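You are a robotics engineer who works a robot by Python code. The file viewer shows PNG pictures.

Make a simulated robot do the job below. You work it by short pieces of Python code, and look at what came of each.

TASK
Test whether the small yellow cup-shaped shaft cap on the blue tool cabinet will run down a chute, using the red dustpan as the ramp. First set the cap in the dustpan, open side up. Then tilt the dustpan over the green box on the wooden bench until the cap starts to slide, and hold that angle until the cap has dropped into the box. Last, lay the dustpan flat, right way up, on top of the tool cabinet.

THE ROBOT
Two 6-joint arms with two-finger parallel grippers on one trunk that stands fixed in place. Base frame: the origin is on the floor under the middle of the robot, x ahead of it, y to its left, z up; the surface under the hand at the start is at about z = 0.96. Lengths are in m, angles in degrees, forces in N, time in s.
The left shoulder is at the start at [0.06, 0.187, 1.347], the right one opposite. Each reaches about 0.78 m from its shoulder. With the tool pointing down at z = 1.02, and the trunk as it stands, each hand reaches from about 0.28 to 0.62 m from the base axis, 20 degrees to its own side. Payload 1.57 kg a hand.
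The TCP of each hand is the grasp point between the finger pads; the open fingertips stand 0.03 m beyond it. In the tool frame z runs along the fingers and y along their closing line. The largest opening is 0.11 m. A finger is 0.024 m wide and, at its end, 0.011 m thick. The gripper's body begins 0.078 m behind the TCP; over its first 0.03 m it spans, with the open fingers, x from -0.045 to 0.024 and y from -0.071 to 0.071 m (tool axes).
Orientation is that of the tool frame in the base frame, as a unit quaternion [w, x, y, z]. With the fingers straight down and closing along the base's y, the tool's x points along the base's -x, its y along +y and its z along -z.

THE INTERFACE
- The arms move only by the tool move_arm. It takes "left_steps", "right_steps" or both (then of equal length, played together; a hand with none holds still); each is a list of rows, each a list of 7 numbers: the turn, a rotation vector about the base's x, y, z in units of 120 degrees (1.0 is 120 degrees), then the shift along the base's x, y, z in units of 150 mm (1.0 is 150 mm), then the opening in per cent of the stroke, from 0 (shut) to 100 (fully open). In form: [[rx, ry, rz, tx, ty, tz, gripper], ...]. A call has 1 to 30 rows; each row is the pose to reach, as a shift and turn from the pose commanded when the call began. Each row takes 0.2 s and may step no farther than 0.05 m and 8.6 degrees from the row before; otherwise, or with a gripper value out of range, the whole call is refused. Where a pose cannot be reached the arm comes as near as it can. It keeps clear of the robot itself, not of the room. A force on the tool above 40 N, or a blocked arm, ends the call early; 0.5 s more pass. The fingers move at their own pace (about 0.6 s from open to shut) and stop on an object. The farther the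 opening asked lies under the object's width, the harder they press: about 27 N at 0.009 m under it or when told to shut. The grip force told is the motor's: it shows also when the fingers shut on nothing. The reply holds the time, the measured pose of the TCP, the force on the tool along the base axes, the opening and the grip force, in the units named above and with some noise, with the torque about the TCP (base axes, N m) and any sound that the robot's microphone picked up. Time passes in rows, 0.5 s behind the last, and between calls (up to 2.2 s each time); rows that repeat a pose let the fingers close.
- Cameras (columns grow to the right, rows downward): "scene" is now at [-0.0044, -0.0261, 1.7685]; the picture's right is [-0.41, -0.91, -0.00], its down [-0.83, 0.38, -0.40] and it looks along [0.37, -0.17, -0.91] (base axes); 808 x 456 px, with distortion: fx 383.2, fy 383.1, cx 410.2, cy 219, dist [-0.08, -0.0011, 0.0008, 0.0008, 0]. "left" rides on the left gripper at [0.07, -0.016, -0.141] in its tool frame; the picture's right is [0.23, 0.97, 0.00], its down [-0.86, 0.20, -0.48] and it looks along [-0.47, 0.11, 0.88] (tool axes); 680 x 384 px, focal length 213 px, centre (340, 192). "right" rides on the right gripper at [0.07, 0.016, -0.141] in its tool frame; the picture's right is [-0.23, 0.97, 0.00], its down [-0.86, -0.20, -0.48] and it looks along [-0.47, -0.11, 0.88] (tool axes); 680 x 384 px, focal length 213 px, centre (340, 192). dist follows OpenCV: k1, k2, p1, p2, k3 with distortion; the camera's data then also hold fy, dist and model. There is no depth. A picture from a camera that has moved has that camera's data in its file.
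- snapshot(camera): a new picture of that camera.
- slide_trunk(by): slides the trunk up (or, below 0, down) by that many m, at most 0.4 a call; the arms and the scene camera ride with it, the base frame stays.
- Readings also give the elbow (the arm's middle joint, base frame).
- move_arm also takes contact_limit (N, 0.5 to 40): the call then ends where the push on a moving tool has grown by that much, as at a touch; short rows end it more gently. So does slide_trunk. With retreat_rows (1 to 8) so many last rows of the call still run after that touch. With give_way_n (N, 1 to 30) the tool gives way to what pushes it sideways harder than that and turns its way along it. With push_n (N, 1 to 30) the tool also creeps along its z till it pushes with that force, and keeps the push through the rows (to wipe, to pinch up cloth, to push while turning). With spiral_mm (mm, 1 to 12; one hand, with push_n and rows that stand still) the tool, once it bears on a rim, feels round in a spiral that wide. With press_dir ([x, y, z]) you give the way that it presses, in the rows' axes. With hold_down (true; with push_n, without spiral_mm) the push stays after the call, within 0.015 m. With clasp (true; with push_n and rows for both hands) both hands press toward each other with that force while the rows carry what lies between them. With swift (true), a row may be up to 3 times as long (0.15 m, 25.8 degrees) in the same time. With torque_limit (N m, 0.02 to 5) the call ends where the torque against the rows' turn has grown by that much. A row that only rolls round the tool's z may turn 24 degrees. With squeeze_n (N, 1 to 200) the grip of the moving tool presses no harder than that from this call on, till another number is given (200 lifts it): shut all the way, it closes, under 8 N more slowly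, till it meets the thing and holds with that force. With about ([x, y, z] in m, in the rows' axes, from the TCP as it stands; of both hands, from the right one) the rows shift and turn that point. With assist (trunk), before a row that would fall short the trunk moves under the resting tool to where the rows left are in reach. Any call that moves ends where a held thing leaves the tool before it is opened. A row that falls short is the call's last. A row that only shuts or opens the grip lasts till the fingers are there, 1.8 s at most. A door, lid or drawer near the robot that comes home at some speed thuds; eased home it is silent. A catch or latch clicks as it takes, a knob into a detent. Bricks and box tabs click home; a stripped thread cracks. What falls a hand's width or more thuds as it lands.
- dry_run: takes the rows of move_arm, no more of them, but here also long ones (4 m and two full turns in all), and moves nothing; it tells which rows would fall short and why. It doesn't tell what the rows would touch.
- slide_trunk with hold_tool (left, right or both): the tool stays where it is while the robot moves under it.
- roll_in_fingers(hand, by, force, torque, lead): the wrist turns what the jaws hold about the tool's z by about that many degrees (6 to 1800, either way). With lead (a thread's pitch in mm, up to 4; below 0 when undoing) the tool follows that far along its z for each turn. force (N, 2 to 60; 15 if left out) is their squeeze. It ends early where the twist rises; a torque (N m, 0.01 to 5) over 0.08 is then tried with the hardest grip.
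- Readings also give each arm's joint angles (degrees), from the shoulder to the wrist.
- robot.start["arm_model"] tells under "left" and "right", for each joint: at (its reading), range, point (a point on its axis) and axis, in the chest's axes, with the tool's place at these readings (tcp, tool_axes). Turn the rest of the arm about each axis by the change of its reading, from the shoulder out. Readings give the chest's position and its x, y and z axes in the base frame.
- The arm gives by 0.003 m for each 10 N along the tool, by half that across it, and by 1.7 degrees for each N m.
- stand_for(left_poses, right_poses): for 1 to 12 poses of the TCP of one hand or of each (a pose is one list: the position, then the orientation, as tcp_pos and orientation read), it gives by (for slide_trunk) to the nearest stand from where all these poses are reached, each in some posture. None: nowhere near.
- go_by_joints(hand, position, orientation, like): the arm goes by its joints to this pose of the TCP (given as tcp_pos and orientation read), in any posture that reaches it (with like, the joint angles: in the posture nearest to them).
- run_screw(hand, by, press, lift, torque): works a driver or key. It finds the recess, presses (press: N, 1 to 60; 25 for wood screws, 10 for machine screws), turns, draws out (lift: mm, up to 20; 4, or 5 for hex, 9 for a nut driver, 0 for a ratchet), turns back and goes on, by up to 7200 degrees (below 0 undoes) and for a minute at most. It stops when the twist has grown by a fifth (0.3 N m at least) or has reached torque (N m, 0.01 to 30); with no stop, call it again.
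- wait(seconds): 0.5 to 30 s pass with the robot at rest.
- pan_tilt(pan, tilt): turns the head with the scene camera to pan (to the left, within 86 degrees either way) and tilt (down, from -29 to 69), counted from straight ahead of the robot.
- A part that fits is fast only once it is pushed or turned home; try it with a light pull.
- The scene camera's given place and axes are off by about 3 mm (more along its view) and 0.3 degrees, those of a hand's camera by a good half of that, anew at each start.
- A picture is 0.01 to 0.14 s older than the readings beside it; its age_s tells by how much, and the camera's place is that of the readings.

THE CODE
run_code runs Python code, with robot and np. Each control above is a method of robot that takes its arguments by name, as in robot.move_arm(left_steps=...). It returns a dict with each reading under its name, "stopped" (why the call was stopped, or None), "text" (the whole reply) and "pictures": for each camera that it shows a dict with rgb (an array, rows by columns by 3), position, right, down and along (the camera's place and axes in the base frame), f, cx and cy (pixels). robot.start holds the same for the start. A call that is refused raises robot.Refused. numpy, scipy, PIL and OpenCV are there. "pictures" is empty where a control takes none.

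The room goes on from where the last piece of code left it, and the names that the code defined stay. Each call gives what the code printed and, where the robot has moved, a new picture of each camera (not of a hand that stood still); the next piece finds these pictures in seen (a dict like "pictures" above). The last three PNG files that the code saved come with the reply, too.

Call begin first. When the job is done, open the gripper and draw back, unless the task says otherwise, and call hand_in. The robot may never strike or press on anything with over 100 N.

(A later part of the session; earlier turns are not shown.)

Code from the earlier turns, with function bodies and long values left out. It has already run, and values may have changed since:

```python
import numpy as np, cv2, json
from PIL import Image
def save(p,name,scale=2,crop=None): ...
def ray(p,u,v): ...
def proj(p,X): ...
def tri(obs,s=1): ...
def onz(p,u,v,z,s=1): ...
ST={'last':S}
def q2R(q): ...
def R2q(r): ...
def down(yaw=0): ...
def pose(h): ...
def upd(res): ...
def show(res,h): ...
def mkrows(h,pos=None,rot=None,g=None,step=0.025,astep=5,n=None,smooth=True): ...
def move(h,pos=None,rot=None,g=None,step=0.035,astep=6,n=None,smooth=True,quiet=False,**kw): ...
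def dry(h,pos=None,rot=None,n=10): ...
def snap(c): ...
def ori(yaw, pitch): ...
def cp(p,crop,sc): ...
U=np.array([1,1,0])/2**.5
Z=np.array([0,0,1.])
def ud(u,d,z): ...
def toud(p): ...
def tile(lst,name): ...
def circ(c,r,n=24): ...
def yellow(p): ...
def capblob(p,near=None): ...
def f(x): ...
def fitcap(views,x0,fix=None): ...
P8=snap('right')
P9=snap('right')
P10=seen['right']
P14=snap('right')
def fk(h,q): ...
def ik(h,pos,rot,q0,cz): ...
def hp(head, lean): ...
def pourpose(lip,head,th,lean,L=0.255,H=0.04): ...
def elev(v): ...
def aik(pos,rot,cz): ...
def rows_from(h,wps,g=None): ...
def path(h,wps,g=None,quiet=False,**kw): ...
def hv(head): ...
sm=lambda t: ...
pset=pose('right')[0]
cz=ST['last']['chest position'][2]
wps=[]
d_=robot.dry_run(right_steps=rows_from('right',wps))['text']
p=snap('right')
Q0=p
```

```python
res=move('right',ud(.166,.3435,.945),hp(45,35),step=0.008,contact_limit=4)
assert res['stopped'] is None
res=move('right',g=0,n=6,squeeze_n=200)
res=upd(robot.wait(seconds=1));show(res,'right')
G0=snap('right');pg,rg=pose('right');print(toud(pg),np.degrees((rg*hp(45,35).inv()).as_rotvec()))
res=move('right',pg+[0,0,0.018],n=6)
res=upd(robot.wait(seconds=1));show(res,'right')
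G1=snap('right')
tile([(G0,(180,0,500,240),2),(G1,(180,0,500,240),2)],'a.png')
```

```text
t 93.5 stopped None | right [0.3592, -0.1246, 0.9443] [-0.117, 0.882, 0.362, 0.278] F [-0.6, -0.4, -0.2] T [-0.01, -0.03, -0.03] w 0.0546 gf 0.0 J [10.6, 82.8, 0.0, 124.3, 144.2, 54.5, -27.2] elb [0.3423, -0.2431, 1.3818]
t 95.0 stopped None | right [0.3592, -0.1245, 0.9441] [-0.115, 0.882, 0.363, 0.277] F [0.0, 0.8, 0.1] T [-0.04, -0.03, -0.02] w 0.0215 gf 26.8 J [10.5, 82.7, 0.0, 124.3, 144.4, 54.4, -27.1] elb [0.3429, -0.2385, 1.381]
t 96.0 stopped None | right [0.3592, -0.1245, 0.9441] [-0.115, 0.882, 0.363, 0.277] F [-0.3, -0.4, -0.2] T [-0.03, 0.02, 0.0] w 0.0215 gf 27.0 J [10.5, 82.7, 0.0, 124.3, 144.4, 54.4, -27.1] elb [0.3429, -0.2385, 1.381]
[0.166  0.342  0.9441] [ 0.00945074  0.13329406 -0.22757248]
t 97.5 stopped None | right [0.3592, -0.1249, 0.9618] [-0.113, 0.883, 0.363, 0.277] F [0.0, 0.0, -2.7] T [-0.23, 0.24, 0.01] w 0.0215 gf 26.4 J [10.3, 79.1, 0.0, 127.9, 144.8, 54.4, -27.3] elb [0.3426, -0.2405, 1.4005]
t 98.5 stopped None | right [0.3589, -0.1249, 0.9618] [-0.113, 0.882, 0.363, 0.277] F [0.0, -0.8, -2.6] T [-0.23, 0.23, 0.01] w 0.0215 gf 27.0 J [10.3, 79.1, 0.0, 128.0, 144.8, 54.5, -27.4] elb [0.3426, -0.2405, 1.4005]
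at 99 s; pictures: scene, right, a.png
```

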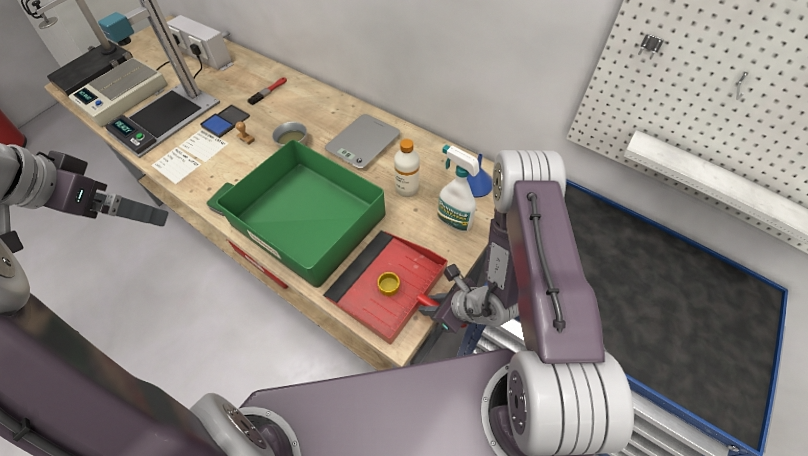

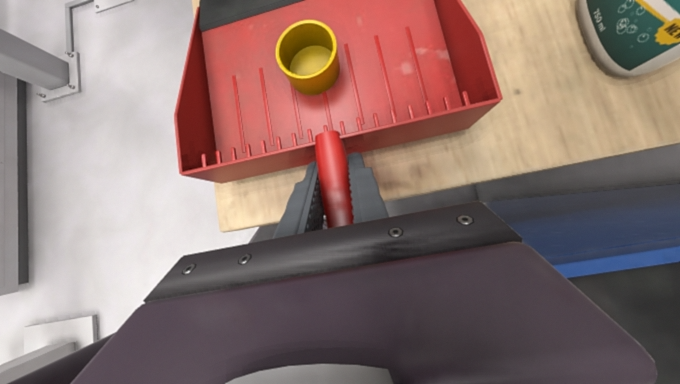

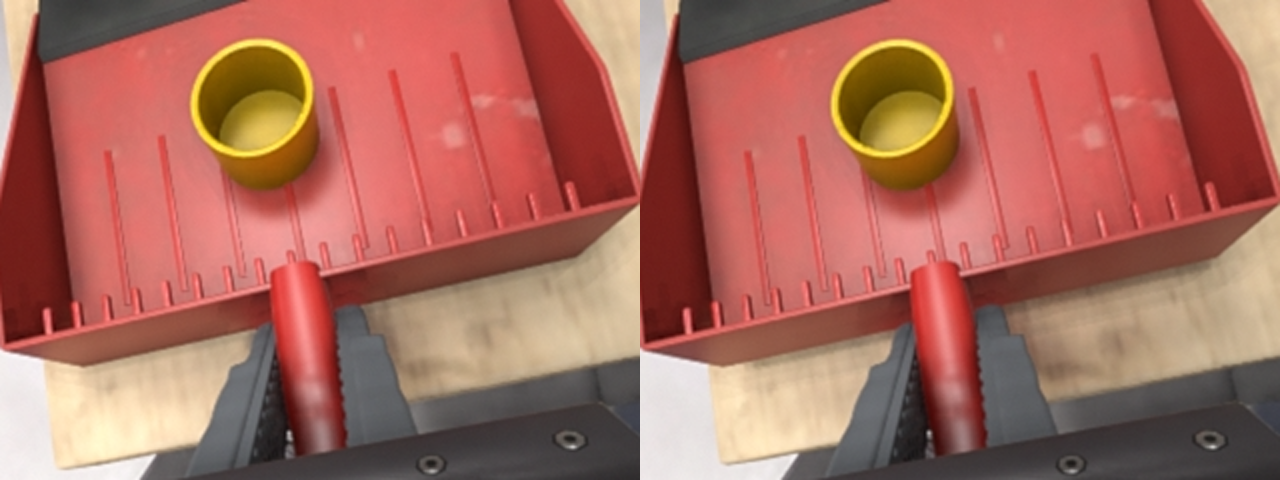

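```python
LL,HH=0.250,0.044
def capu(p):
    h=capblob(p)
    if h is None: return None
    q=dict(G0);q['rgb']=p['rgb']
    x,e_=fitcap([q],[*ud(.29,.335,0)[:2],0.907],[0.907,0.938,0.028])
    return np.round(toud([x[0],x[1],0])[:2]*1000,1),float(e_[0])
print(capu(G0),capu(G1))
res=move('right',ud(.168,.343,1.09),hp(45,35),step=0.015)
print(capu(snap('right')))
HEAD=53;LIP=ud(.56,.365,1.04)
cz=ST['last']['chest position'][2]
for th in range(0,44,4): print(th,aik(*pourpose(LIP,HEAD,th,35,LL,HH),cz))
p_,r_=pourpose(LIP,HEAD,0,35,LL,HH);print(toud(p_))
dry('right',p_,r_)
res=move('right',p_+[0,0,0.005],r_,n=20)
print(capu(snap('right')))
snap('left');
```

```text
(array([292.7, 334. ]), 7.7) (array([292.2, 334.2]), 7.7)
t 101.6 stopped None | right [0.3619, -0.1242, 1.0902] [-0.118, 0.879, 0.367, 0.279] F [0.0, 0.3, -2.4] T [-0.2, 0.18, 0.01] w 0.0215 gf 27.2 J [10.5, 49.3, 0.0, 145.7, 137.7, 45.2, -17.5] elb [0.2979, -0.2314, 1.541]
(array([292.2, 334.1]), 7.7)
0 [ -2.  56. 107. 104.  27.  30. 373.]
4 [ -4.  52. 106.  89.  23.  47. 378.]
8 [ -7.  49. 103.  67.  21.  71. 388.]
12 [ -9.  47.  99.  44.  23.  96. 401.]
16 [-11.  47.  94.  27.  28. 115. 417.]
20 [-13.  47.  87.  17.  36. 128. 436.]
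24 [-15.  48.  79.  10.  44. 136. 457.]
28 [-17.  51.  69.   5.  54. 142. 481.]
32 [-19.  56.  56.   2.  66. 145. 506.]
36 [-21.  64.  35.  -1.  81. 148. 532.]
40 None
[0.3124 0.3998 1.084 ]
every row is in reach
t 106.4 stopped None | right [0.5025, -0.0627, 1.0897] [-0.132, 0.854, 0.424, 0.27] F [-0.2, -0.1, -2.6] T [-0.26, 0.18, -0.02] w 0.0215 gf 26.8 J [-2.4, 54.2, 0.0, 108.8, 104.5, 26.9, 29.1] elb [0.3118, -0.1773, 1.5189]
(array([292.2, 334.2]), 7.6)
at 106 s; pictures: scene, right
```

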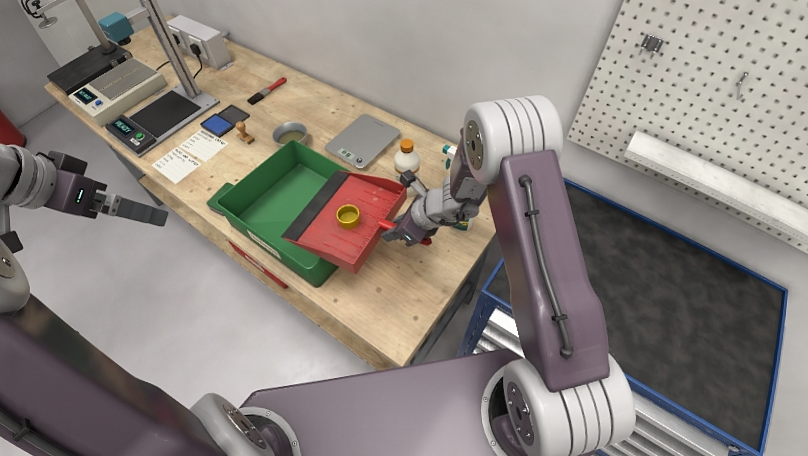

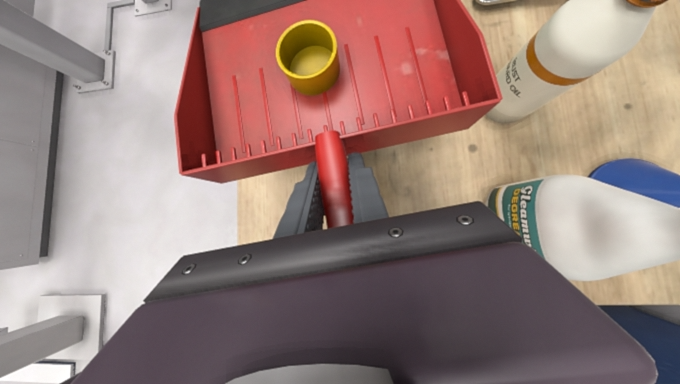

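```python
def yellow(p):
    h=cv2.cvtColor(np.ascontiguousarray(p['rgb']),cv2.COLOR_RGB2HSV)
    return ((h[...,0]>13)&(h[...,0]<35)&(h[...,1]>150)&(h[...,2]>50)).astype(np.uint8)
LIP=ud(.58,.368,1.04)
res=move('right',*pourpose(LIP,HEAD,0,35,LL,HH),n=6)
R0=snap('right');print(capu(G0),capu(R0))
BOX=np.array([[0.4702,0.1517,1.014],[0.7118,0.3919,1.014],[0.9206,0.1913,1.014],[0.679,-0.049,1.014]]);print([toud(b_) for b_ in BOX])
def overlay(p,name,crop,sc=3):
    im=cv2.resize(np.ascontiguousarray(p['rgb']),None,fx=sc,fy=sc,interpolation=cv2.INTER_CUBIC)
    side=hv(HEAD+90)*0.12
    for pts,col in ((BOX,(255,255,0)),(np.array([LIP+side,LIP-side]),(0,255,255))):
        uv=((proj(p,pts)+.5)*sc-.5).astype(np.int32);cv2.polylines(im,[uv],True,col,1)
    Image.fromarray(im[crop[1]*sc:crop[3]*sc,crop[0]*sc:crop[2]*sc]).save(name)
overlay(snap('scene'),'a.png',(190,110,500,310),4);overlay(snap('left'),'b.png',(120,20,430,230),4)
```

```text
t 108.0 stopped None | right [0.5227, -0.0497, 1.0834] [-0.134, 0.854, 0.427, 0.266] F [0.8, 0.2, -2.9] T [-0.2, 0.15, 0.0] w 0.0215 gf 27.1 J [-4.1, 56.9, 0.0, 102.3, 97.5, 25.8, 38.2] elb [0.3161, -0.169, 1.51]
(array([292.5, 334.4]), 2.7) (array([291.8, 334.8]), 2.7)
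[array([0.4397, 0.2252, 1.014 ]), array([0.7804, 0.2262, 1.014 ]), array([0.7862, 0.5157, 1.014 ]), array([0.4455, 0.5148, 1.014 ])]
at 108 s; pictures: scene, right, a.png, b.png
```

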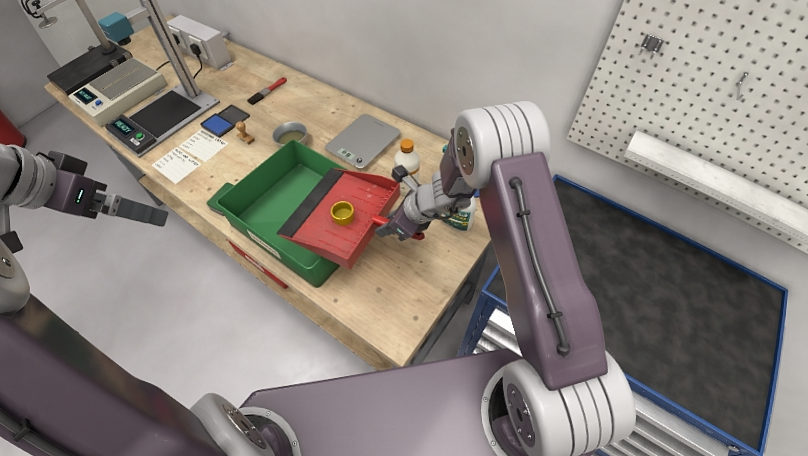

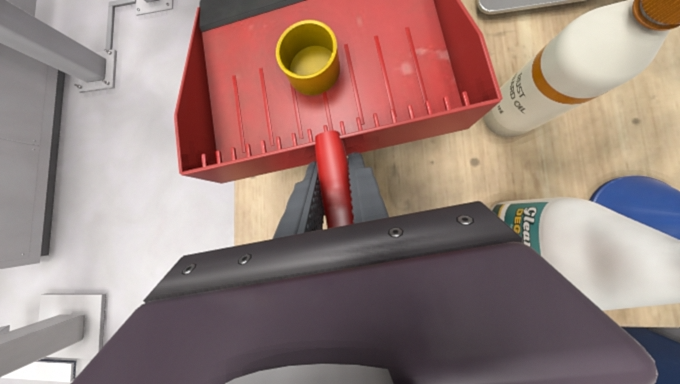

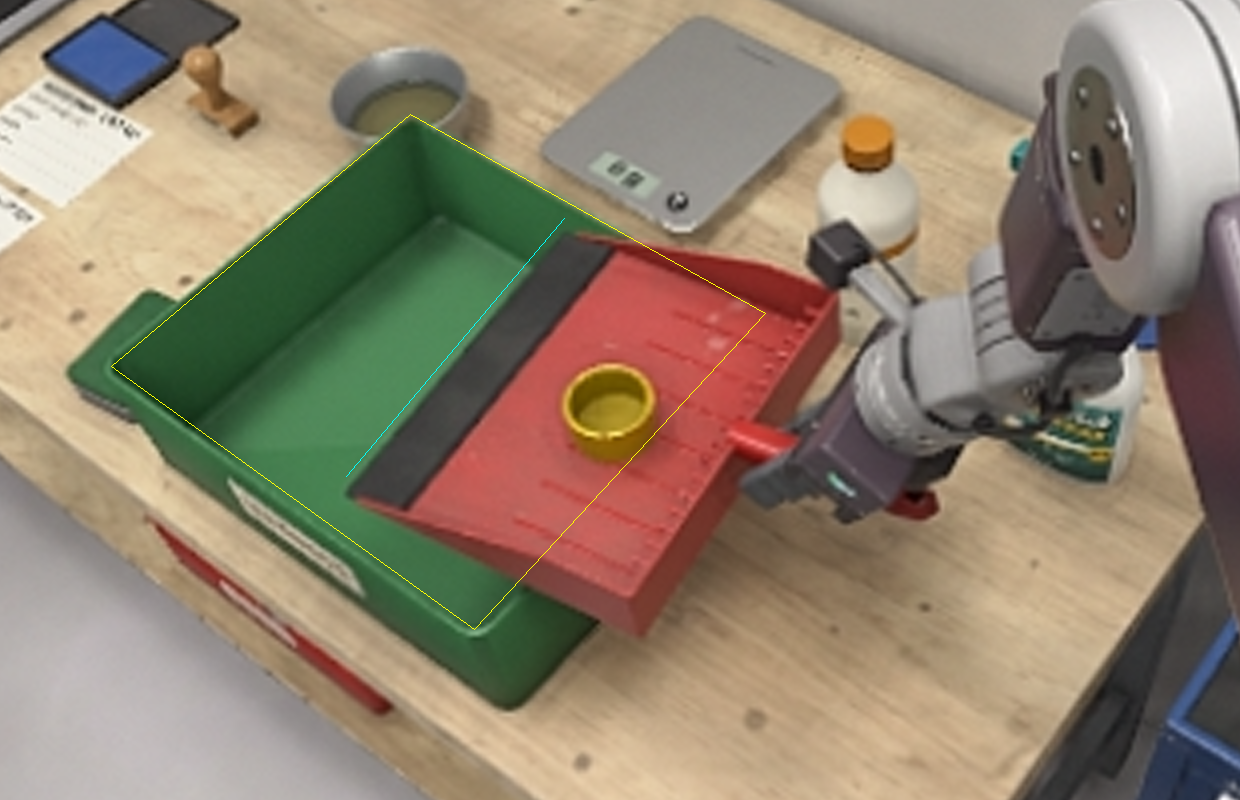

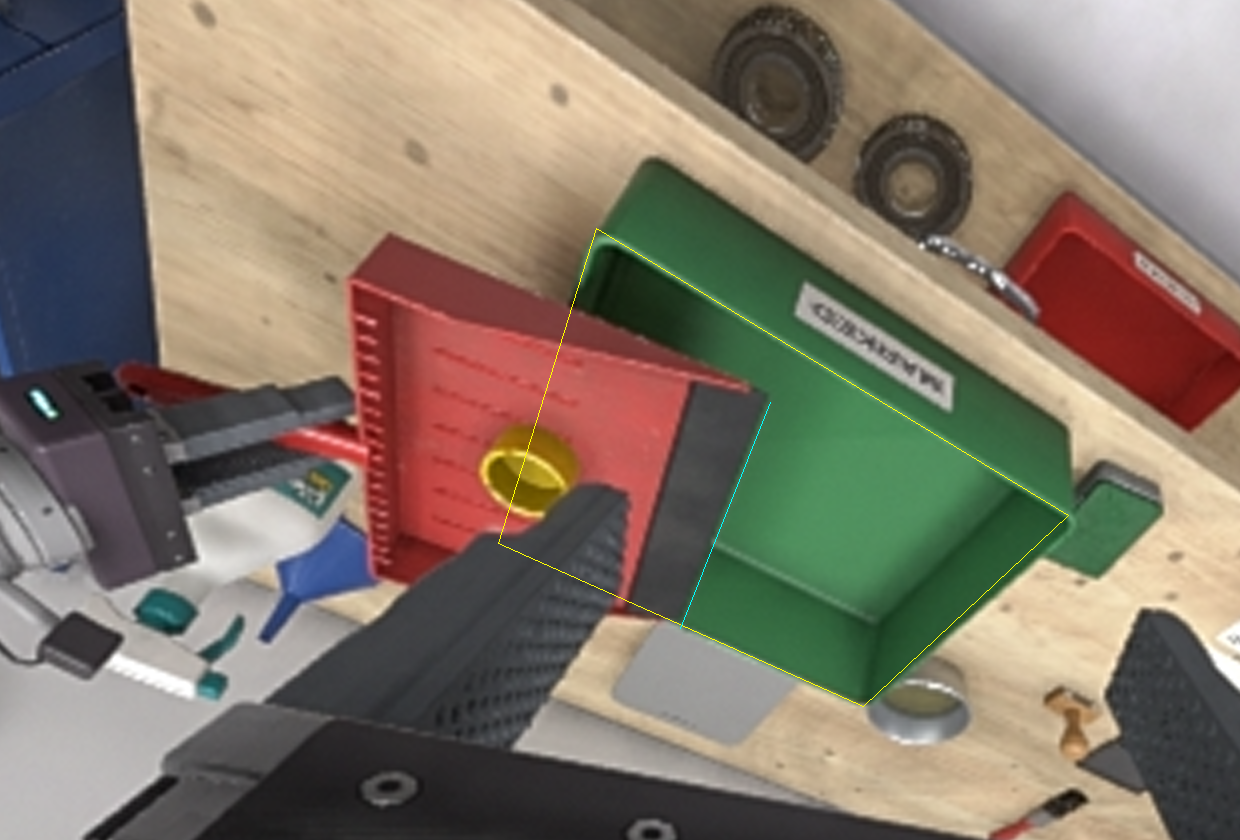

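```python
AX=hv(HEAD+90)
lip_tool=rg.inv().apply(ud(.4157,.3435,.9)-pg)
n_tool=rg.inv().apply(Z);f_tool=rg.inv().apply(U)
def tiltnow():
    p_,r_=pose('right');return float(np.degrees(-np.arcsin(r_.apply(f_tool)[2])))
def lipnow():
    p_,r_=pose('right');return p_+r_.apply(lip_tool)
def cappos(p):
    m=yellow(p);m[:, 400:]=0;m[:,:190]=0;m[135:]=0
    n,lab,st,ce=cv2.connectedComponentsWithStats(cv2.morphologyEx(m,cv2.MORPH_CLOSE,np.ones((3,3),np.uint8)))
    if n<2: return None
    k=1+np.argmax(st[1:,4])
    if st[k,4]<80: return None
    ys,xs=np.nonzero(lab==k);top=ys.min()
    sel=ys<=top+3
    # far rim point while in view, else near foot
    foot=toud(onz(G0,xs[ys>=ys.max()-2].mean(),ys.max(),0.907))[0]+0.028
    rim=toud(onz(G0,xs[sel].mean(),top,0.938))[0]-0.028 if top>0 else np.nan
    return round(rim*1000,1),round(foot*1000,1),int(st[k,4])
LOG=[];FR=[]
def look(tag):
    p=snap('right');c=cappos(p);FR.append(p)
    LOG.append((ST['last']['clock'],round(tiltnow(),2),c));print(tag,LOG[-1],toud(lipnow()),ST['last']['right_wrist_force'][2]);return c
def tilt_step(dth,n=2,dz=0):
    p_,r_=pose('right')
    rows=[[*(AX*dth*(i+1)/n/120),0,0,dz*(i+1)/n/.15,0] for i in range(n)]
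    res=upd(robot.move_arm(right_steps=[[float(x) for x in r] for r in rows],about=[float(x) for x in r_.apply(lip_tool)]))
    if res['stopped'] or any(k in res['text'].lower() for k in ('sound','thud','heard')): show(res,'right')
    return res
c0=look('start');prev=c0
def moved(c,prev,thr): return c is None or np.isnan(c[0]) or c[0]-prev[0]>thr
def run_tilt(upto,dth=1.0):
    global prev
    while tiltnow()<upto:
        res=tilt_step(dth)
        c=look('tilt')
        if res['stopped']: return 'stopped'
        if moved(c,prev,2.0) or moved(c,c0,6):
            prev=c;return 'moved'
        prev=c
    return 'none'
def hold(nmax=12,dt=0.5):
    last=LOG[-1][2];still=0
    for i in range(nmax):
        res=upd(robot.wait(seconds=dt))
        if any(k in res['text'].lower() for k in ('sound','thud','heard')): show(res,'right')
        c=look('hold')
        still=still+1 if (c is None or (last is not None and abs(c[1]-last[1])<0.5)) else 0
        last=c
        if still>=4: break
r_=run_tilt(11.5);print(r_)
if r_=='moved': hold()
snap('left');
```

```text
start (108.0, 0.26, (np.float64(286.7), np.float64(296.8), 3602)) [0.5815 0.3698 1.0382] -2.9
tilt (108.6, 0.91, (np.float64(286.3), np.float64(296.8), 3584)) [0.5801 0.3692 1.0391] -3.2
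tilt (109.2, 1.87, (np.float64(286.8), np.float64(296.9), 3608)) [0.5826 0.3696 1.0385] -2.5
tilt (110.1, 2.86, (np.float64(286.5), np.float64(295.9), 3655)) [0.5812 0.3683 1.0388] -2.8
tilt (110.9, 3.73, (np.float64(285.8), np.float64(296.9), 3643)) [0.5808 0.3696 1.0396] -2.4
tilt (111.6, 4.92, (np.float64(285.2), np.float64(296.9), 3623)) [0.5809 0.3693 1.0407] -2.1
tilt (112.3, 6.06, (np.float64(285.4), np.float64(296.8), 3632)) [0.5808 0.3691 1.038 ] -2.1
tilt (113.0, 6.82, (np.float64(285.7), np.float64(296.8), 3635)) [0.581  0.3681 1.0394] -3.4
tilt (113.6, 7.87, (np.float64(286.2), np.float64(296.9), 3644)) [0.5817 0.3686 1.04  ] -2.6
tilt (114.2, 8.87, (np.float64(286.4), np.float64(296.8), 3654)) [0.5808 0.3696 1.0387] -1.8
tilt (114.8, 9.85, (np.float64(286.2), np.float64(296.8), 3645)) [0.5804 0.3688 1.0393] -1.2
tilt (115.6, 10.86, (np.float64(287.1), np.float64(297.8), 3656)) [0.5809 0.3682 1.0398] -2.7
tilt (116.5, 11.84, (np.float64(287.7), np.float64(297.9), 3664)) [0.5819 0.369  1.0402] -2.4
none
at 116 s; pictures: scene, right
```

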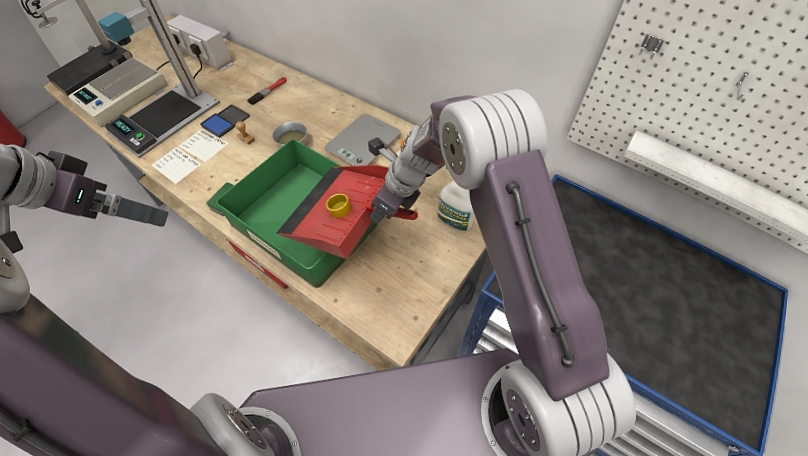

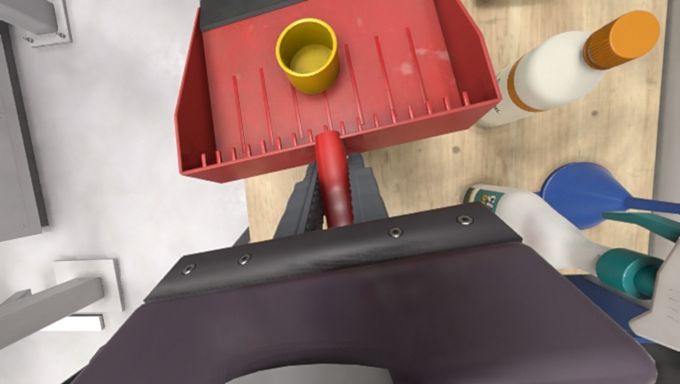

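```python
r_=run_tilt(19,0.7);print(r_)
if r_=='moved': hold()
snap('left');
```

```text
tilt (117.3, 13.0, (np.float64(287.3), np.float64(299.0), 3644)) [0.5808 0.3684 1.0401] -3.0
tilt (118.2, 13.42, (np.float64(288.1), np.float64(298.9), 3664)) [0.5816 0.3707 1.0398] -1.9
tilt (118.6, 14.0, (np.float64(288.2), np.float64(300.0), 3648)) [0.582  0.3683 1.0395] -1.5
tilt (119.3, 14.88, (np.float64(289.5), np.float64(301.1), 3657)) [0.5811 0.3688 1.0396] -2.7
tilt (120.0, 15.55, (np.float64(292.7), np.float64(303.3), 3692)) [0.5817 0.3678 1.0383] -2.5
moved
hold (120.5, 15.5, (np.float64(293.5), np.float64(304.3), 3672)) [0.5815 0.3677 1.0384] -3.4
hold (121.0, 15.5, (np.float64(293.5), np.float64(304.3), 3681)) [0.5815 0.3676 1.0384] -1.9
hold (121.5, 15.5, (np.float64(293.5), np.float64(304.3), 3671)) [0.5815 0.3676 1.0384] -2.5
hold (122.0, 15.5, (np.float64(293.5), np.float64(304.3), 3680)) [0.5815 0.3676 1.0384] -1.9
hold (122.6, 15.5, (np.float64(293.5), np.float64(304.3), 3670)) [0.5815 0.3676 1.0384] -2.5
at 123 s; pictures: scene, right
```

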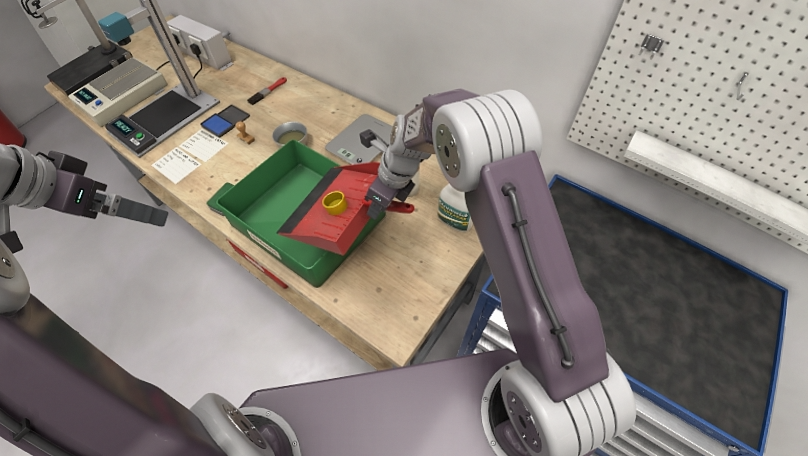

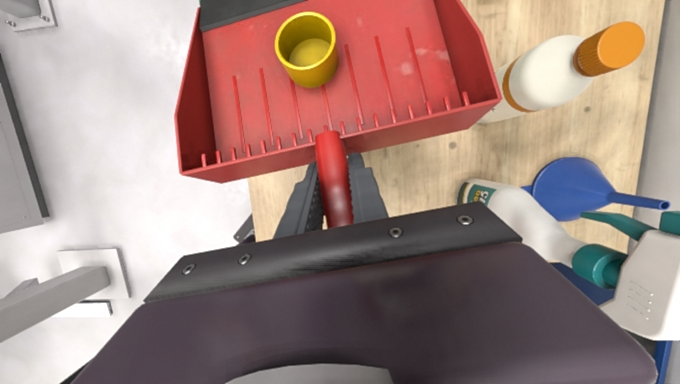

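```python
for k in range(4):
    b0=LOG[-1][2]
    res=tilt_step(1.0,n=4);c=look('tilt')
    res=upd(robot.wait(seconds=0.5))
    if any(k in res['text'].lower() for k in ('sound','thud','heard')): show(res,'right')
    c2=look('hold')
    if c is None or c2 is None or c2[1]-c[1]>1.5 or c2[1]-b0[1]>8:
        hold(nmax=30);break
Lp=snap('left')
save(Lp,'a.png',4,(120,20,430,230))
```

```text
tilt (123.8, 16.59, (nan, np.float64(316.3), 3691)) [0.5804 0.3696 1.039 ] -2.7
hold (124.3, 16.59, (nan, np.float64(325.1), 3500)) [0.5802 0.3697 1.0391] -3.3
hold (124.8, 16.43, (nan, np.float64(332.9), 3126)) [0.5804 0.3689 1.0396] -3.0
hold (125.3, 16.53, (nan, np.float64(340.7), 2721)) [0.5802 0.3688 1.0392] -3.0
hold (125.8, 16.53, (nan, np.float64(347.5), 2328)) [0.5802 0.3688 1.0392] -2.6
hold (126.3, 16.53, (nan, np.float64(347.5), 2335)) [0.5802 0.3688 1.0392] -2.3
hold (126.8, 16.53, (nan, np.float64(347.5), 2323)) [0.5802 0.3688 1.0392] -2.6
hold (127.3, 16.53, (nan, np.float64(347.5), 2322)) [0.5802 0.3688 1.0392] -3.1
hold (127.8, 16.53, (nan, np.float64(347.5), 2330)) [0.5802 0.3688 1.0392] -2.6
at 128 s; pictures: scene, right, a.png
```

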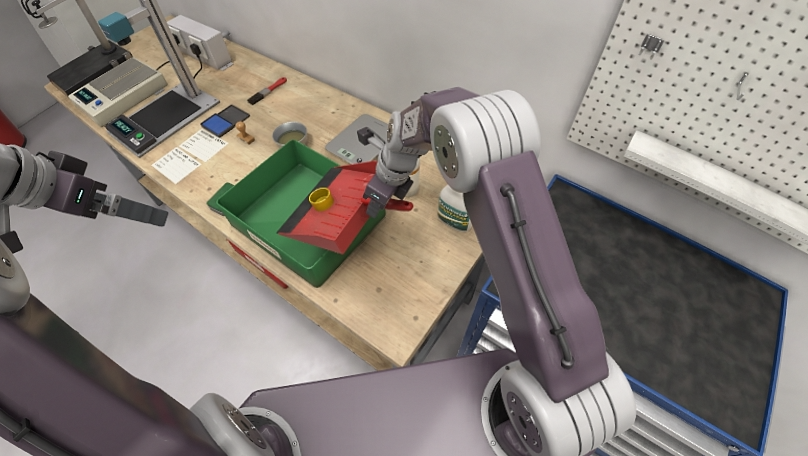

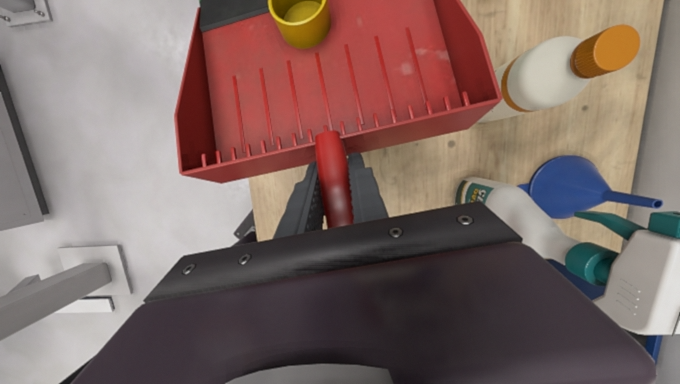

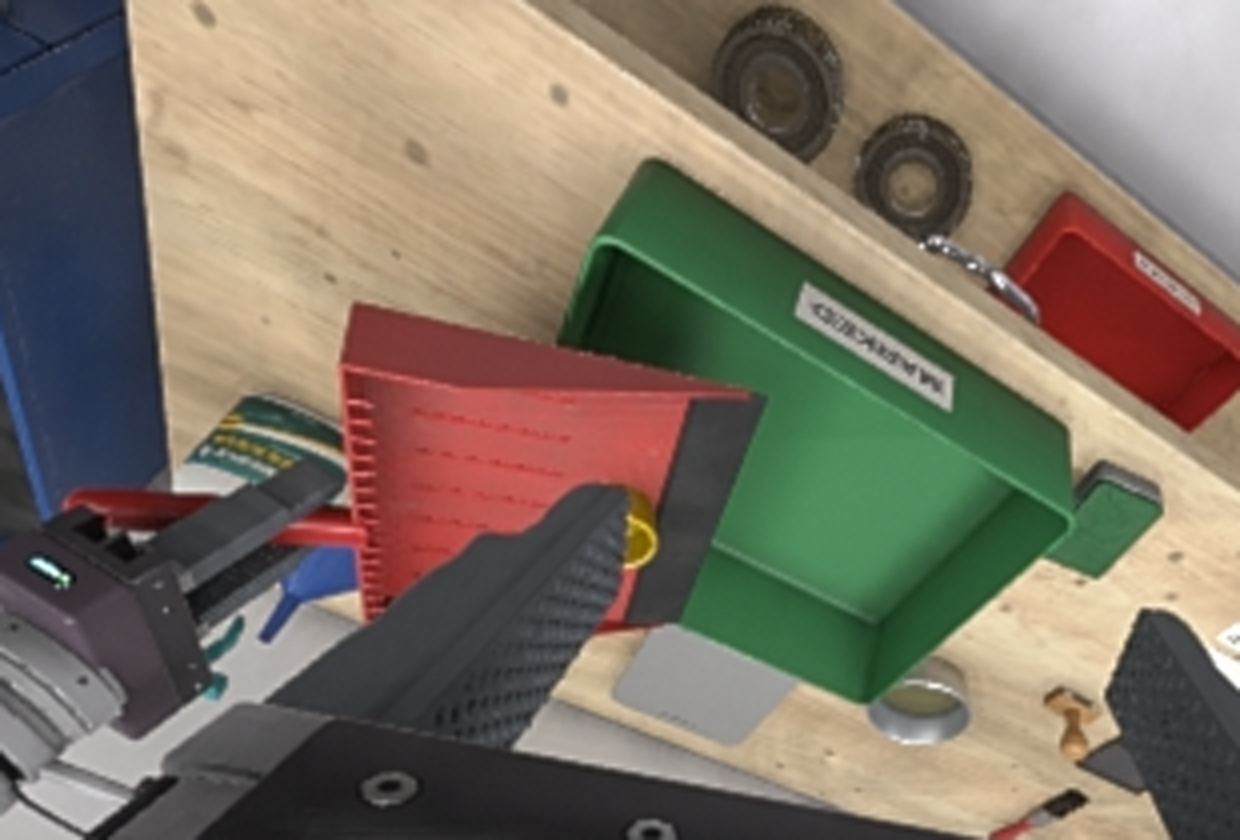

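```python
res=upd(robot.wait(seconds=4));look('hold')
from scipy.ndimage import map_coordinates
import matplotlib; matplotlib.use('Agg'); import matplotlib.pyplot as plt
fig,axs=plt.subplots(2,3,figsize=(15,8))
def prof(p,pts):
    uv=proj(p,pts);return np.stack([map_coordinates(p['rgb'][...,k].astype(float),[uv[:,1],uv[:,0]],order=1) for k in range(3)],1)
ss=np.linspace(-0.015,0.015,121)
for ax,(n,p,mode,us) in zip(axs.flat,[('P8',P8,0,(.2,.38)),('P9',P9,0,(.2,.38)),('P10',P10,0,(.2,.38)),('P14',P14,0,(.185,.215)),('Q0',Q0,1,(.24,.44)),('G0',G0,1,(.235,.29))]):
    if mode==0: pr=np.mean([prof(p,np.array([ud(u_,.282+x,.907) for x in ss])) for u_ in np.linspace(*us,25)],0);c=toud(p['position']);ang=np.degrees(np.arctan2(c[1]-.282,c[2]-.907))
    else: pr=np.mean([prof(p,np.array([ud(.373-x,d_,.907) for x in ss])) for d_ in np.linspace(*us,25)],0);c=toud(p['position']);ang=np.degrees(np.arctan2(.373-c[0],c[2]-.907))
    ax.plot(ss*1000,pr[:,0],'r',ss*1000,pr[:,1],'g');ax.set_title(f'{n} view {ang:.1f}');ax.grid()
plt.savefig('a.png',dpi=90)
tile([(P10,(120,20,260,120),5),(G0,(180,0,320,100),5)],'b.png')
```

```text
hold (131.8, 16.53, (nan, np.float64(347.5), 2324)) [0.5802 0.3688 1.0392] -1.8
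Traceback (most recent call last):
  File "code35", line 4, in <module>
    import matplotlib; matplotlib.use('Agg'); import matplotlib.pyplot as plt
    ^^^^^^^^^^^^^^^^^
ModuleNotFoundError: No module named 'matplotlib'
at 132 s; pictures: scene
```

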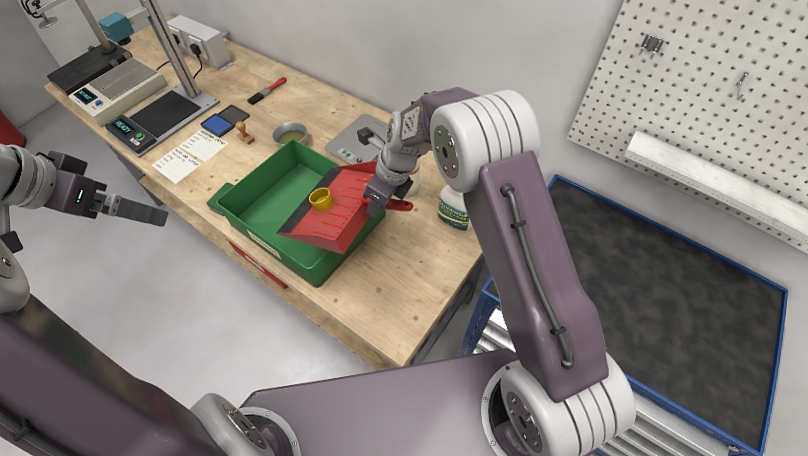

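```python
def prof(p,pts):
    uv=proj(p,pts);return np.stack([map_coordinates(p['rgb'][...,k].astype(float),[uv[:,1],uv[:,0]],order=1) for k in range(3)],1)
ss=np.linspace(-0.016,0.008,49)
np.set_printoptions(linewidth=260,suppress=True)
print((ss*1000).round(1))
for (n,p,mode,us) in [('P8',P8,0,(.25,.33)),('P9',P9,0,(.25,.33)),('P10',P10,0,(.25,.33)),('P14',P14,0,(.19,.215)),('Q0',Q0,1,(.26,.36)),('G0',G0,1,(.24,.28))]:
    if mode==0: pr=np.mean([prof(p,np.array([ud(u_,.282+x,.907) for x in ss])) for u_ in np.linspace(*us,25)],0);c=toud(p['position']);ang=np.degrees(np.arctan2(c[1]-.282,c[2]-.907))
    else: pr=np.mean([prof(p,np.array([ud(.373-x,d_,.907) for x in ss])) for d_ in np.linspace(*us,25)],0);c=toud(p['position']);ang=np.degrees(np.arctan2(.373-c[0],c[2]-.907))
    print(n,round(ang,1));print(' R',pr[:,0].round().astype(int));print(' G',pr[:,1].round().astype(int))
tile([(P10,(120,20,260,120),5),(G0,(180,0,320,100),5)],'b.png')
```

```text
[-16.  -15.5 -15.  -14.5 -14.  -13.5 -13.  -12.5 -12.  -11.5 -11.  -10.5 -10.   -9.5  -9.   -8.5  -8.   -7.5  -7.   -6.5  -6.   -5.5  -5.   -4.5  -4.   -3.5  -3.   -2.5  -2.   -1.5  -1.   -0.5   0.    0.5   1.    1.5   2.    2.5   3.    3.5   4.    4.5   5.
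   5.5   6.    6.5   7.    7.5   8. ]
P8 2.4
 R [ 71  71  71  72  72  72  72  72  72  73  73  73  74  74  74  73  73  73  73  73  73  73  73  74  73  72  69  64  57  51  47  46  49  58  76 101 131 158 176 184 188 189 189 190 190 190 190 189 189]
 G [ 71  71  71  71  71  71  71  71  71  72  72  72  72  72  72  72  72  72  72  72  72  72  73  73  73  72  68  63  56  49  43  39  37  39  48  64  84 103 114 117 117 116 114 113 113 113 112 112 112]
P9 3.2
 R [ 76  76  76  76  76  76  77  77  77  77  77  77  78  77  77  77  77  77  77  77  77  77  77  77  77  77  75  69  60  52  47  46  48  50  59  83 123 163 186 193 195 195 195 196 197 197 197 197 197]
 G [ 75  75  75  75  75  75  75  75  75  76  76  76  76  76  76  76  76  76  76  76  76  76  77  77  77  76  74  68  59  51  46  44  43  40  40  52  79 106 119 120 118 116 116 116 116 115 115 115 115]
P10 4.2
 R [ 82  83  83  82  83  83  83  84  84  84  84  84  84  84  84  84  84  84  84  84  84  84  83  83  83  83  81  74  62  54  50  50  50  51  54  70 118 176 201 205 205 206 207 208 208 208 208 208 208]
 G [ 82  82  82  82  82  82  82  82  82  82  83  83  83  83  82  83  82  82  82  83  83  83  83  83  82  82  81  74  62  53  48  48  48  47  43  45  74 114 127 125 122 122 122 122 122 122 122 121 121]
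P14 19.1
 R [  0   0   0   0   0   0   0   0   0   0   0   0   0   0   6  12  18  24  30  36  42  48  53  55  54  54  54  53  53  53  55  59  72 102 144 179 194 198 199 198 198 198 198 197 197 196 196 196 197]
 G [ 0  0  0  0  0  0  0  0  0  0  0  0  0  0  6 11 17 23 29 36 42 48 53 54 53 52 52 51 50 49 47 43 41 52 74 92 96 95 94 93 93 93 93 93 93 93 93 93 93]
Q0 43.9
 R [ 68  69  70  71  71  72  73  73  74  75  75  76  76  77  77  77  78  78  78  78  78  77  76  75  74  74  74  73  74  75  76  78  80  85  93 105 121 140 160 177 189 197 202 204 206 207 208 209 209]
 G [ 69  69  70  71  71  72  72  73  74  75  75  75  76  76  77  77  78  78  78  78  78  77  75  74  73  73  72  72  71  70  69  68  65  64  63  66  71  80  90  98 103 104 105 105 105 105 105 106 106]
G0 49.9
 R [ 73  73  74  75  75  76  76  77  77  78  78  78  79  78  78  77  76  76  76  77  78  78  78  77  77  78  79  82  85  91 102 117 138 161 181 194 203 208 211 212 213 214 213 213 212 212 212 212 213]
 G [73 73 74 75 75 76 77 77 78 78 79 79 79 79 78 77 76 75 75 76 77 76 76 76 75 74 73 71 68 65 63 65 71 81 89 93 94 94 95 95 95 96 96 96 96 96 96 97 98]
at 132 s; pictures: b.png
```

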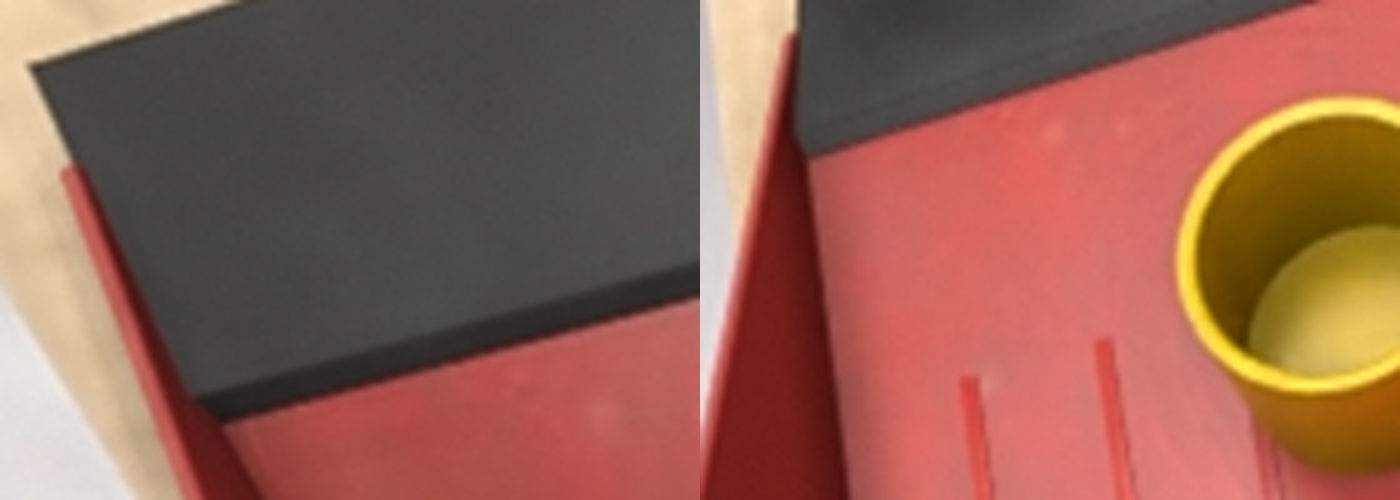

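```python
for k in range(3):
    b0=LOG[-1][2]
    res=tilt_step(0.85,n=4);c=look('tilt')
    res=upd(robot.wait(seconds=1.5))
    if any(k in res['text'].lower() for k in ('sound','thud','heard')): show(res,'right')
    c2=look('hold')
    if c is None or c2 is None or c2[1]-b0[1]>3:
        hold(nmax=30);break
```

```text
tilt (133.2, 17.53, (nan, np.float64(347.5), 2349)) [0.5808 0.3662 1.0394] -2.3
hold (134.7, 17.53, (nan, np.float64(347.5), 2339)) [0.5805 0.3664 1.0392] -2.1
tilt (135.8, 17.94, (nan, np.float64(347.5), 2344)) [0.5813 0.3689 1.0404] -2.4
hold (137.3, 18.04, (nan, np.float64(347.5), 2348)) [0.5812 0.369  1.0401] -3.6
tilt (138.4, 18.93, (nan, np.float64(347.5), 2340)) [0.5825 0.3678 1.0389] -2.4
hold (139.9, 18.98, (nan, np.float64(347.5), 2349)) [0.5822 0.3683 1.0389] -2.3
at 140 s; pictures: scene, right
```

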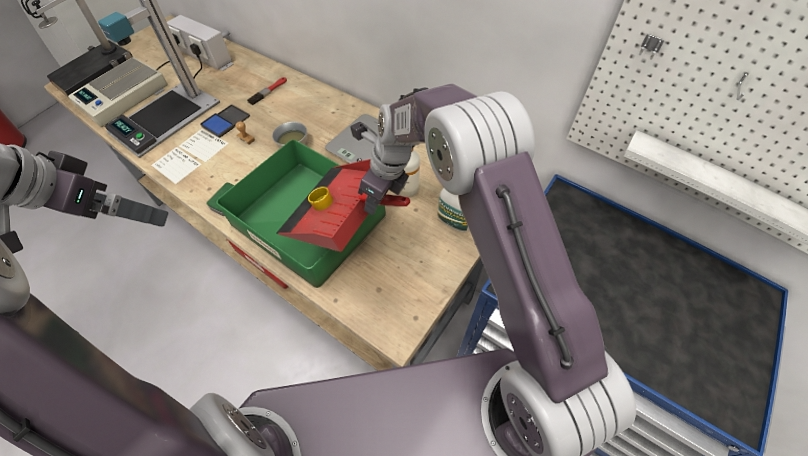

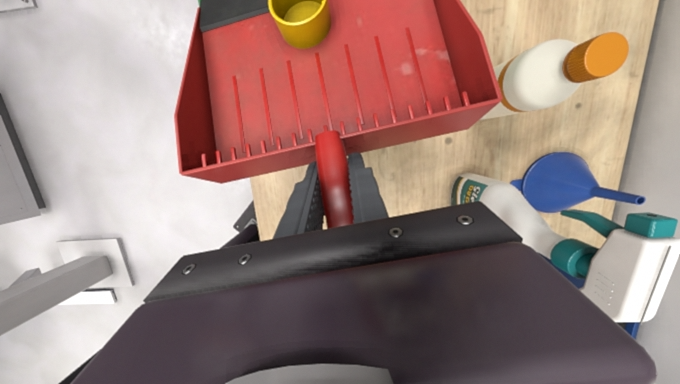

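```python
LIP2=ud(.58,.368,1.045)
wps=[pourpose(LIP+(LIP2-LIP)*sm(t),HEAD,19*(1-sm(t)),35,LL,HH) for t in np.linspace(0,1,21)[1:]]
res=path('right',wps);look('level')
res=move('right',ud(.168,.3425,1.09),hp(45,35),n=20)
res=move('right',ud(.166,.3425,0.96),hp(45,35),step=0.015)
res=move('right',ud(.166,.3425,0.940),hp(45,35),n=14,smooth=False,contact_limit=3)
res=upd(robot.wait(seconds=1));show(res,'right');look('down')
pg2,rg2=pose('right');print(toud(pg2))
```

```text
t 144.5 stopped None | right [0.52, -0.0492, 1.0903] [-0.134, 0.855, 0.425, 0.266] F [0.7, 0.4, -3.0] T [-0.24, 0.19, -0.02] w 0.0215 gf 27.3 J [-4.0, 55.5, 0.0, 103.7, 97.7, 25.7, 38.3] elb [0.3147, -0.1723, 1.5143]
level (144.5, 0.26, (nan, np.float64(343.9), 2499)) [0.5801 0.3685 1.0451] -3.0
t 148.7 stopped None | right [0.3608, -0.1254, 1.0887] [-0.116, 0.88, 0.367, 0.28] F [-0.8, 0.1, -2.9] T [-0.18, 0.21, 0.0] w 0.0215 gf 26.2 J [10.4, 49.4, 0.0, 145.9, 138.2, 45.5, -18.0] elb [0.2952, -0.2285, 1.5383]
t 151.8 stopped None | right [0.3595, -0.1246, 0.9617] [-0.114, 0.882, 0.363, 0.277] F [0.9, -0.3, -3.0] T [-0.15, 0.2, 0.0] w 0.0215 gf 26.6 J [9.9, 79.2, 0.0, 127.9, 145.2, 54.7, -27.3] elb [0.3406, -0.2371, 1.3995]
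t 154.4 stopped stopped in row 11 (right hand): the force on the tool changed by as much as was asked; the commanded pose now lies on the row's line, as far along as the tool got | right [0.3581, -0.1245, 0.9475] [-0.117, 0.88, 0.363, 0.285] F [0.1, 0.3, -0.8] T [0.01, -0.04, 0.01] w 0.0215 gf 26.3 J [10.9, 82.5, 0.0, 125.3, 144.1, 55.7, -27.8] elb [0.341, -0.2422, 1.3838]
   >> stopped in row 11 (right hand): the force on the tool changed by as much as was asked; the commanded pose now lies on the row's line, as far along as the tool got
t 155.4 stopped None | right [0.3585, -0.1239, 0.9479] [-0.116, 0.88, 0.362, 0.285] F [0.7, 0.6, -0.6] T [0.24, -0.14, -0.05] w 0.0215 gf 27.0 J [10.7, 82.6, 0.0, 125.2, 144.4, 55.9, -27.8] elb [0.3437, -0.2402, 1.3838]
down (155.4, -0.93, (nan, np.float64(343.9), 2475)) [0.4163 0.3431 0.9078] -0.6
[0.1659 0.3411 0.9479]
at 155 s; pictures: scene, right
```

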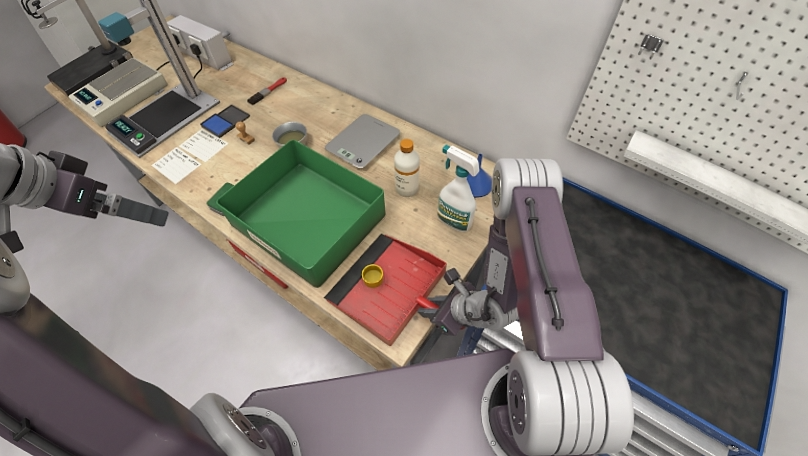

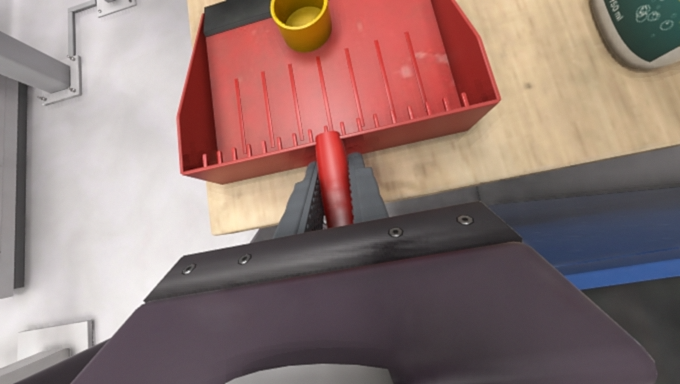

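```python
res=move('right',ud(.166,.3415,0.945),hp(45,36.5),n=4,contact_limit=5)
res=move('right',g=70,n=5)
res=move('right',ud(.16,.342,1.02),hp(45,35),step=0.02)
Q1=snap('right')
res=move('right',ud(.30,.338,1.02),hp(45,35),step=0.03)
Q2=snap('right')
x,e_=fitcap([Q1,Q2],[*ud(.34,.335,0)[:2],0.905,0.937,0.028]);print(x,e_,toud([x[0],x[1],0]))
x,e_=fitcap([Q2],[*ud(.34,.335,0)[:2],0.905],[0.905,0.935,0.028]);print(x,e_,toud([x[0],x[1],0]))
save(Q1,'a.png',4,(180,0,500,260))
```

```text
t 156.4 stopped None | right [0.3604, -0.1259, 0.9467] [-0.12, 0.877, 0.366, 0.287] F [0.7, 0.0, -1.1] T [0.21, -0.13, -0.02] w 0.0215 gf 27.1 J [11.3, 82.9, 0.0, 124.4, 143.3, 55.4, -27.8] elb [0.34, -0.2442, 1.384]
t 158.1 stopped None | right [0.3594, -0.1237, 0.9453] [-0.119, 0.878, 0.366, 0.284] F [0.2, 0.2, -0.4] T [0.0, 0.03, -0.02] w 0.0771 gf 0.1 J [10.8, 83.1, 0.0, 124.3, 143.8, 55.5, -27.7] elb [0.3405, -0.2422, 1.3831]
t 159.7 stopped None | right [0.3547, -0.1298, 1.0191] [-0.116, 0.881, 0.366, 0.277] F [-0.1, -0.1, -0.3] T [-0.04, -0.01, 0.01] w 0.0771 gf 0.0 J [11.8, 66.9, 0.0, 138.2, 142.8, 52.5, -26.6] elb [0.3282, -0.2455, 1.4592]
t 161.6 stopped None | right [0.4524, -0.0273, 1.0206] [-0.116, 0.881, 0.366, 0.277] F [-0.7, -0.3, -0.9] T [0.0, 0.0, 0.01] w 0.0771 gf 0.1 J [-11.9, 64.4, 0.0, 116.9, 147.8, 36.1, -1.2] elb [0.3263, -0.1306, 1.4739]
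[0.4834 0.0092 0.9059 0.9334 0.0274] [0.5 0.3] [0.3483 0.3353 0.    ]
[0.4834 0.0088] [0.8] [0.348  0.3356 0.    ]
at 162 s; pictures: scene, right, a.png
```

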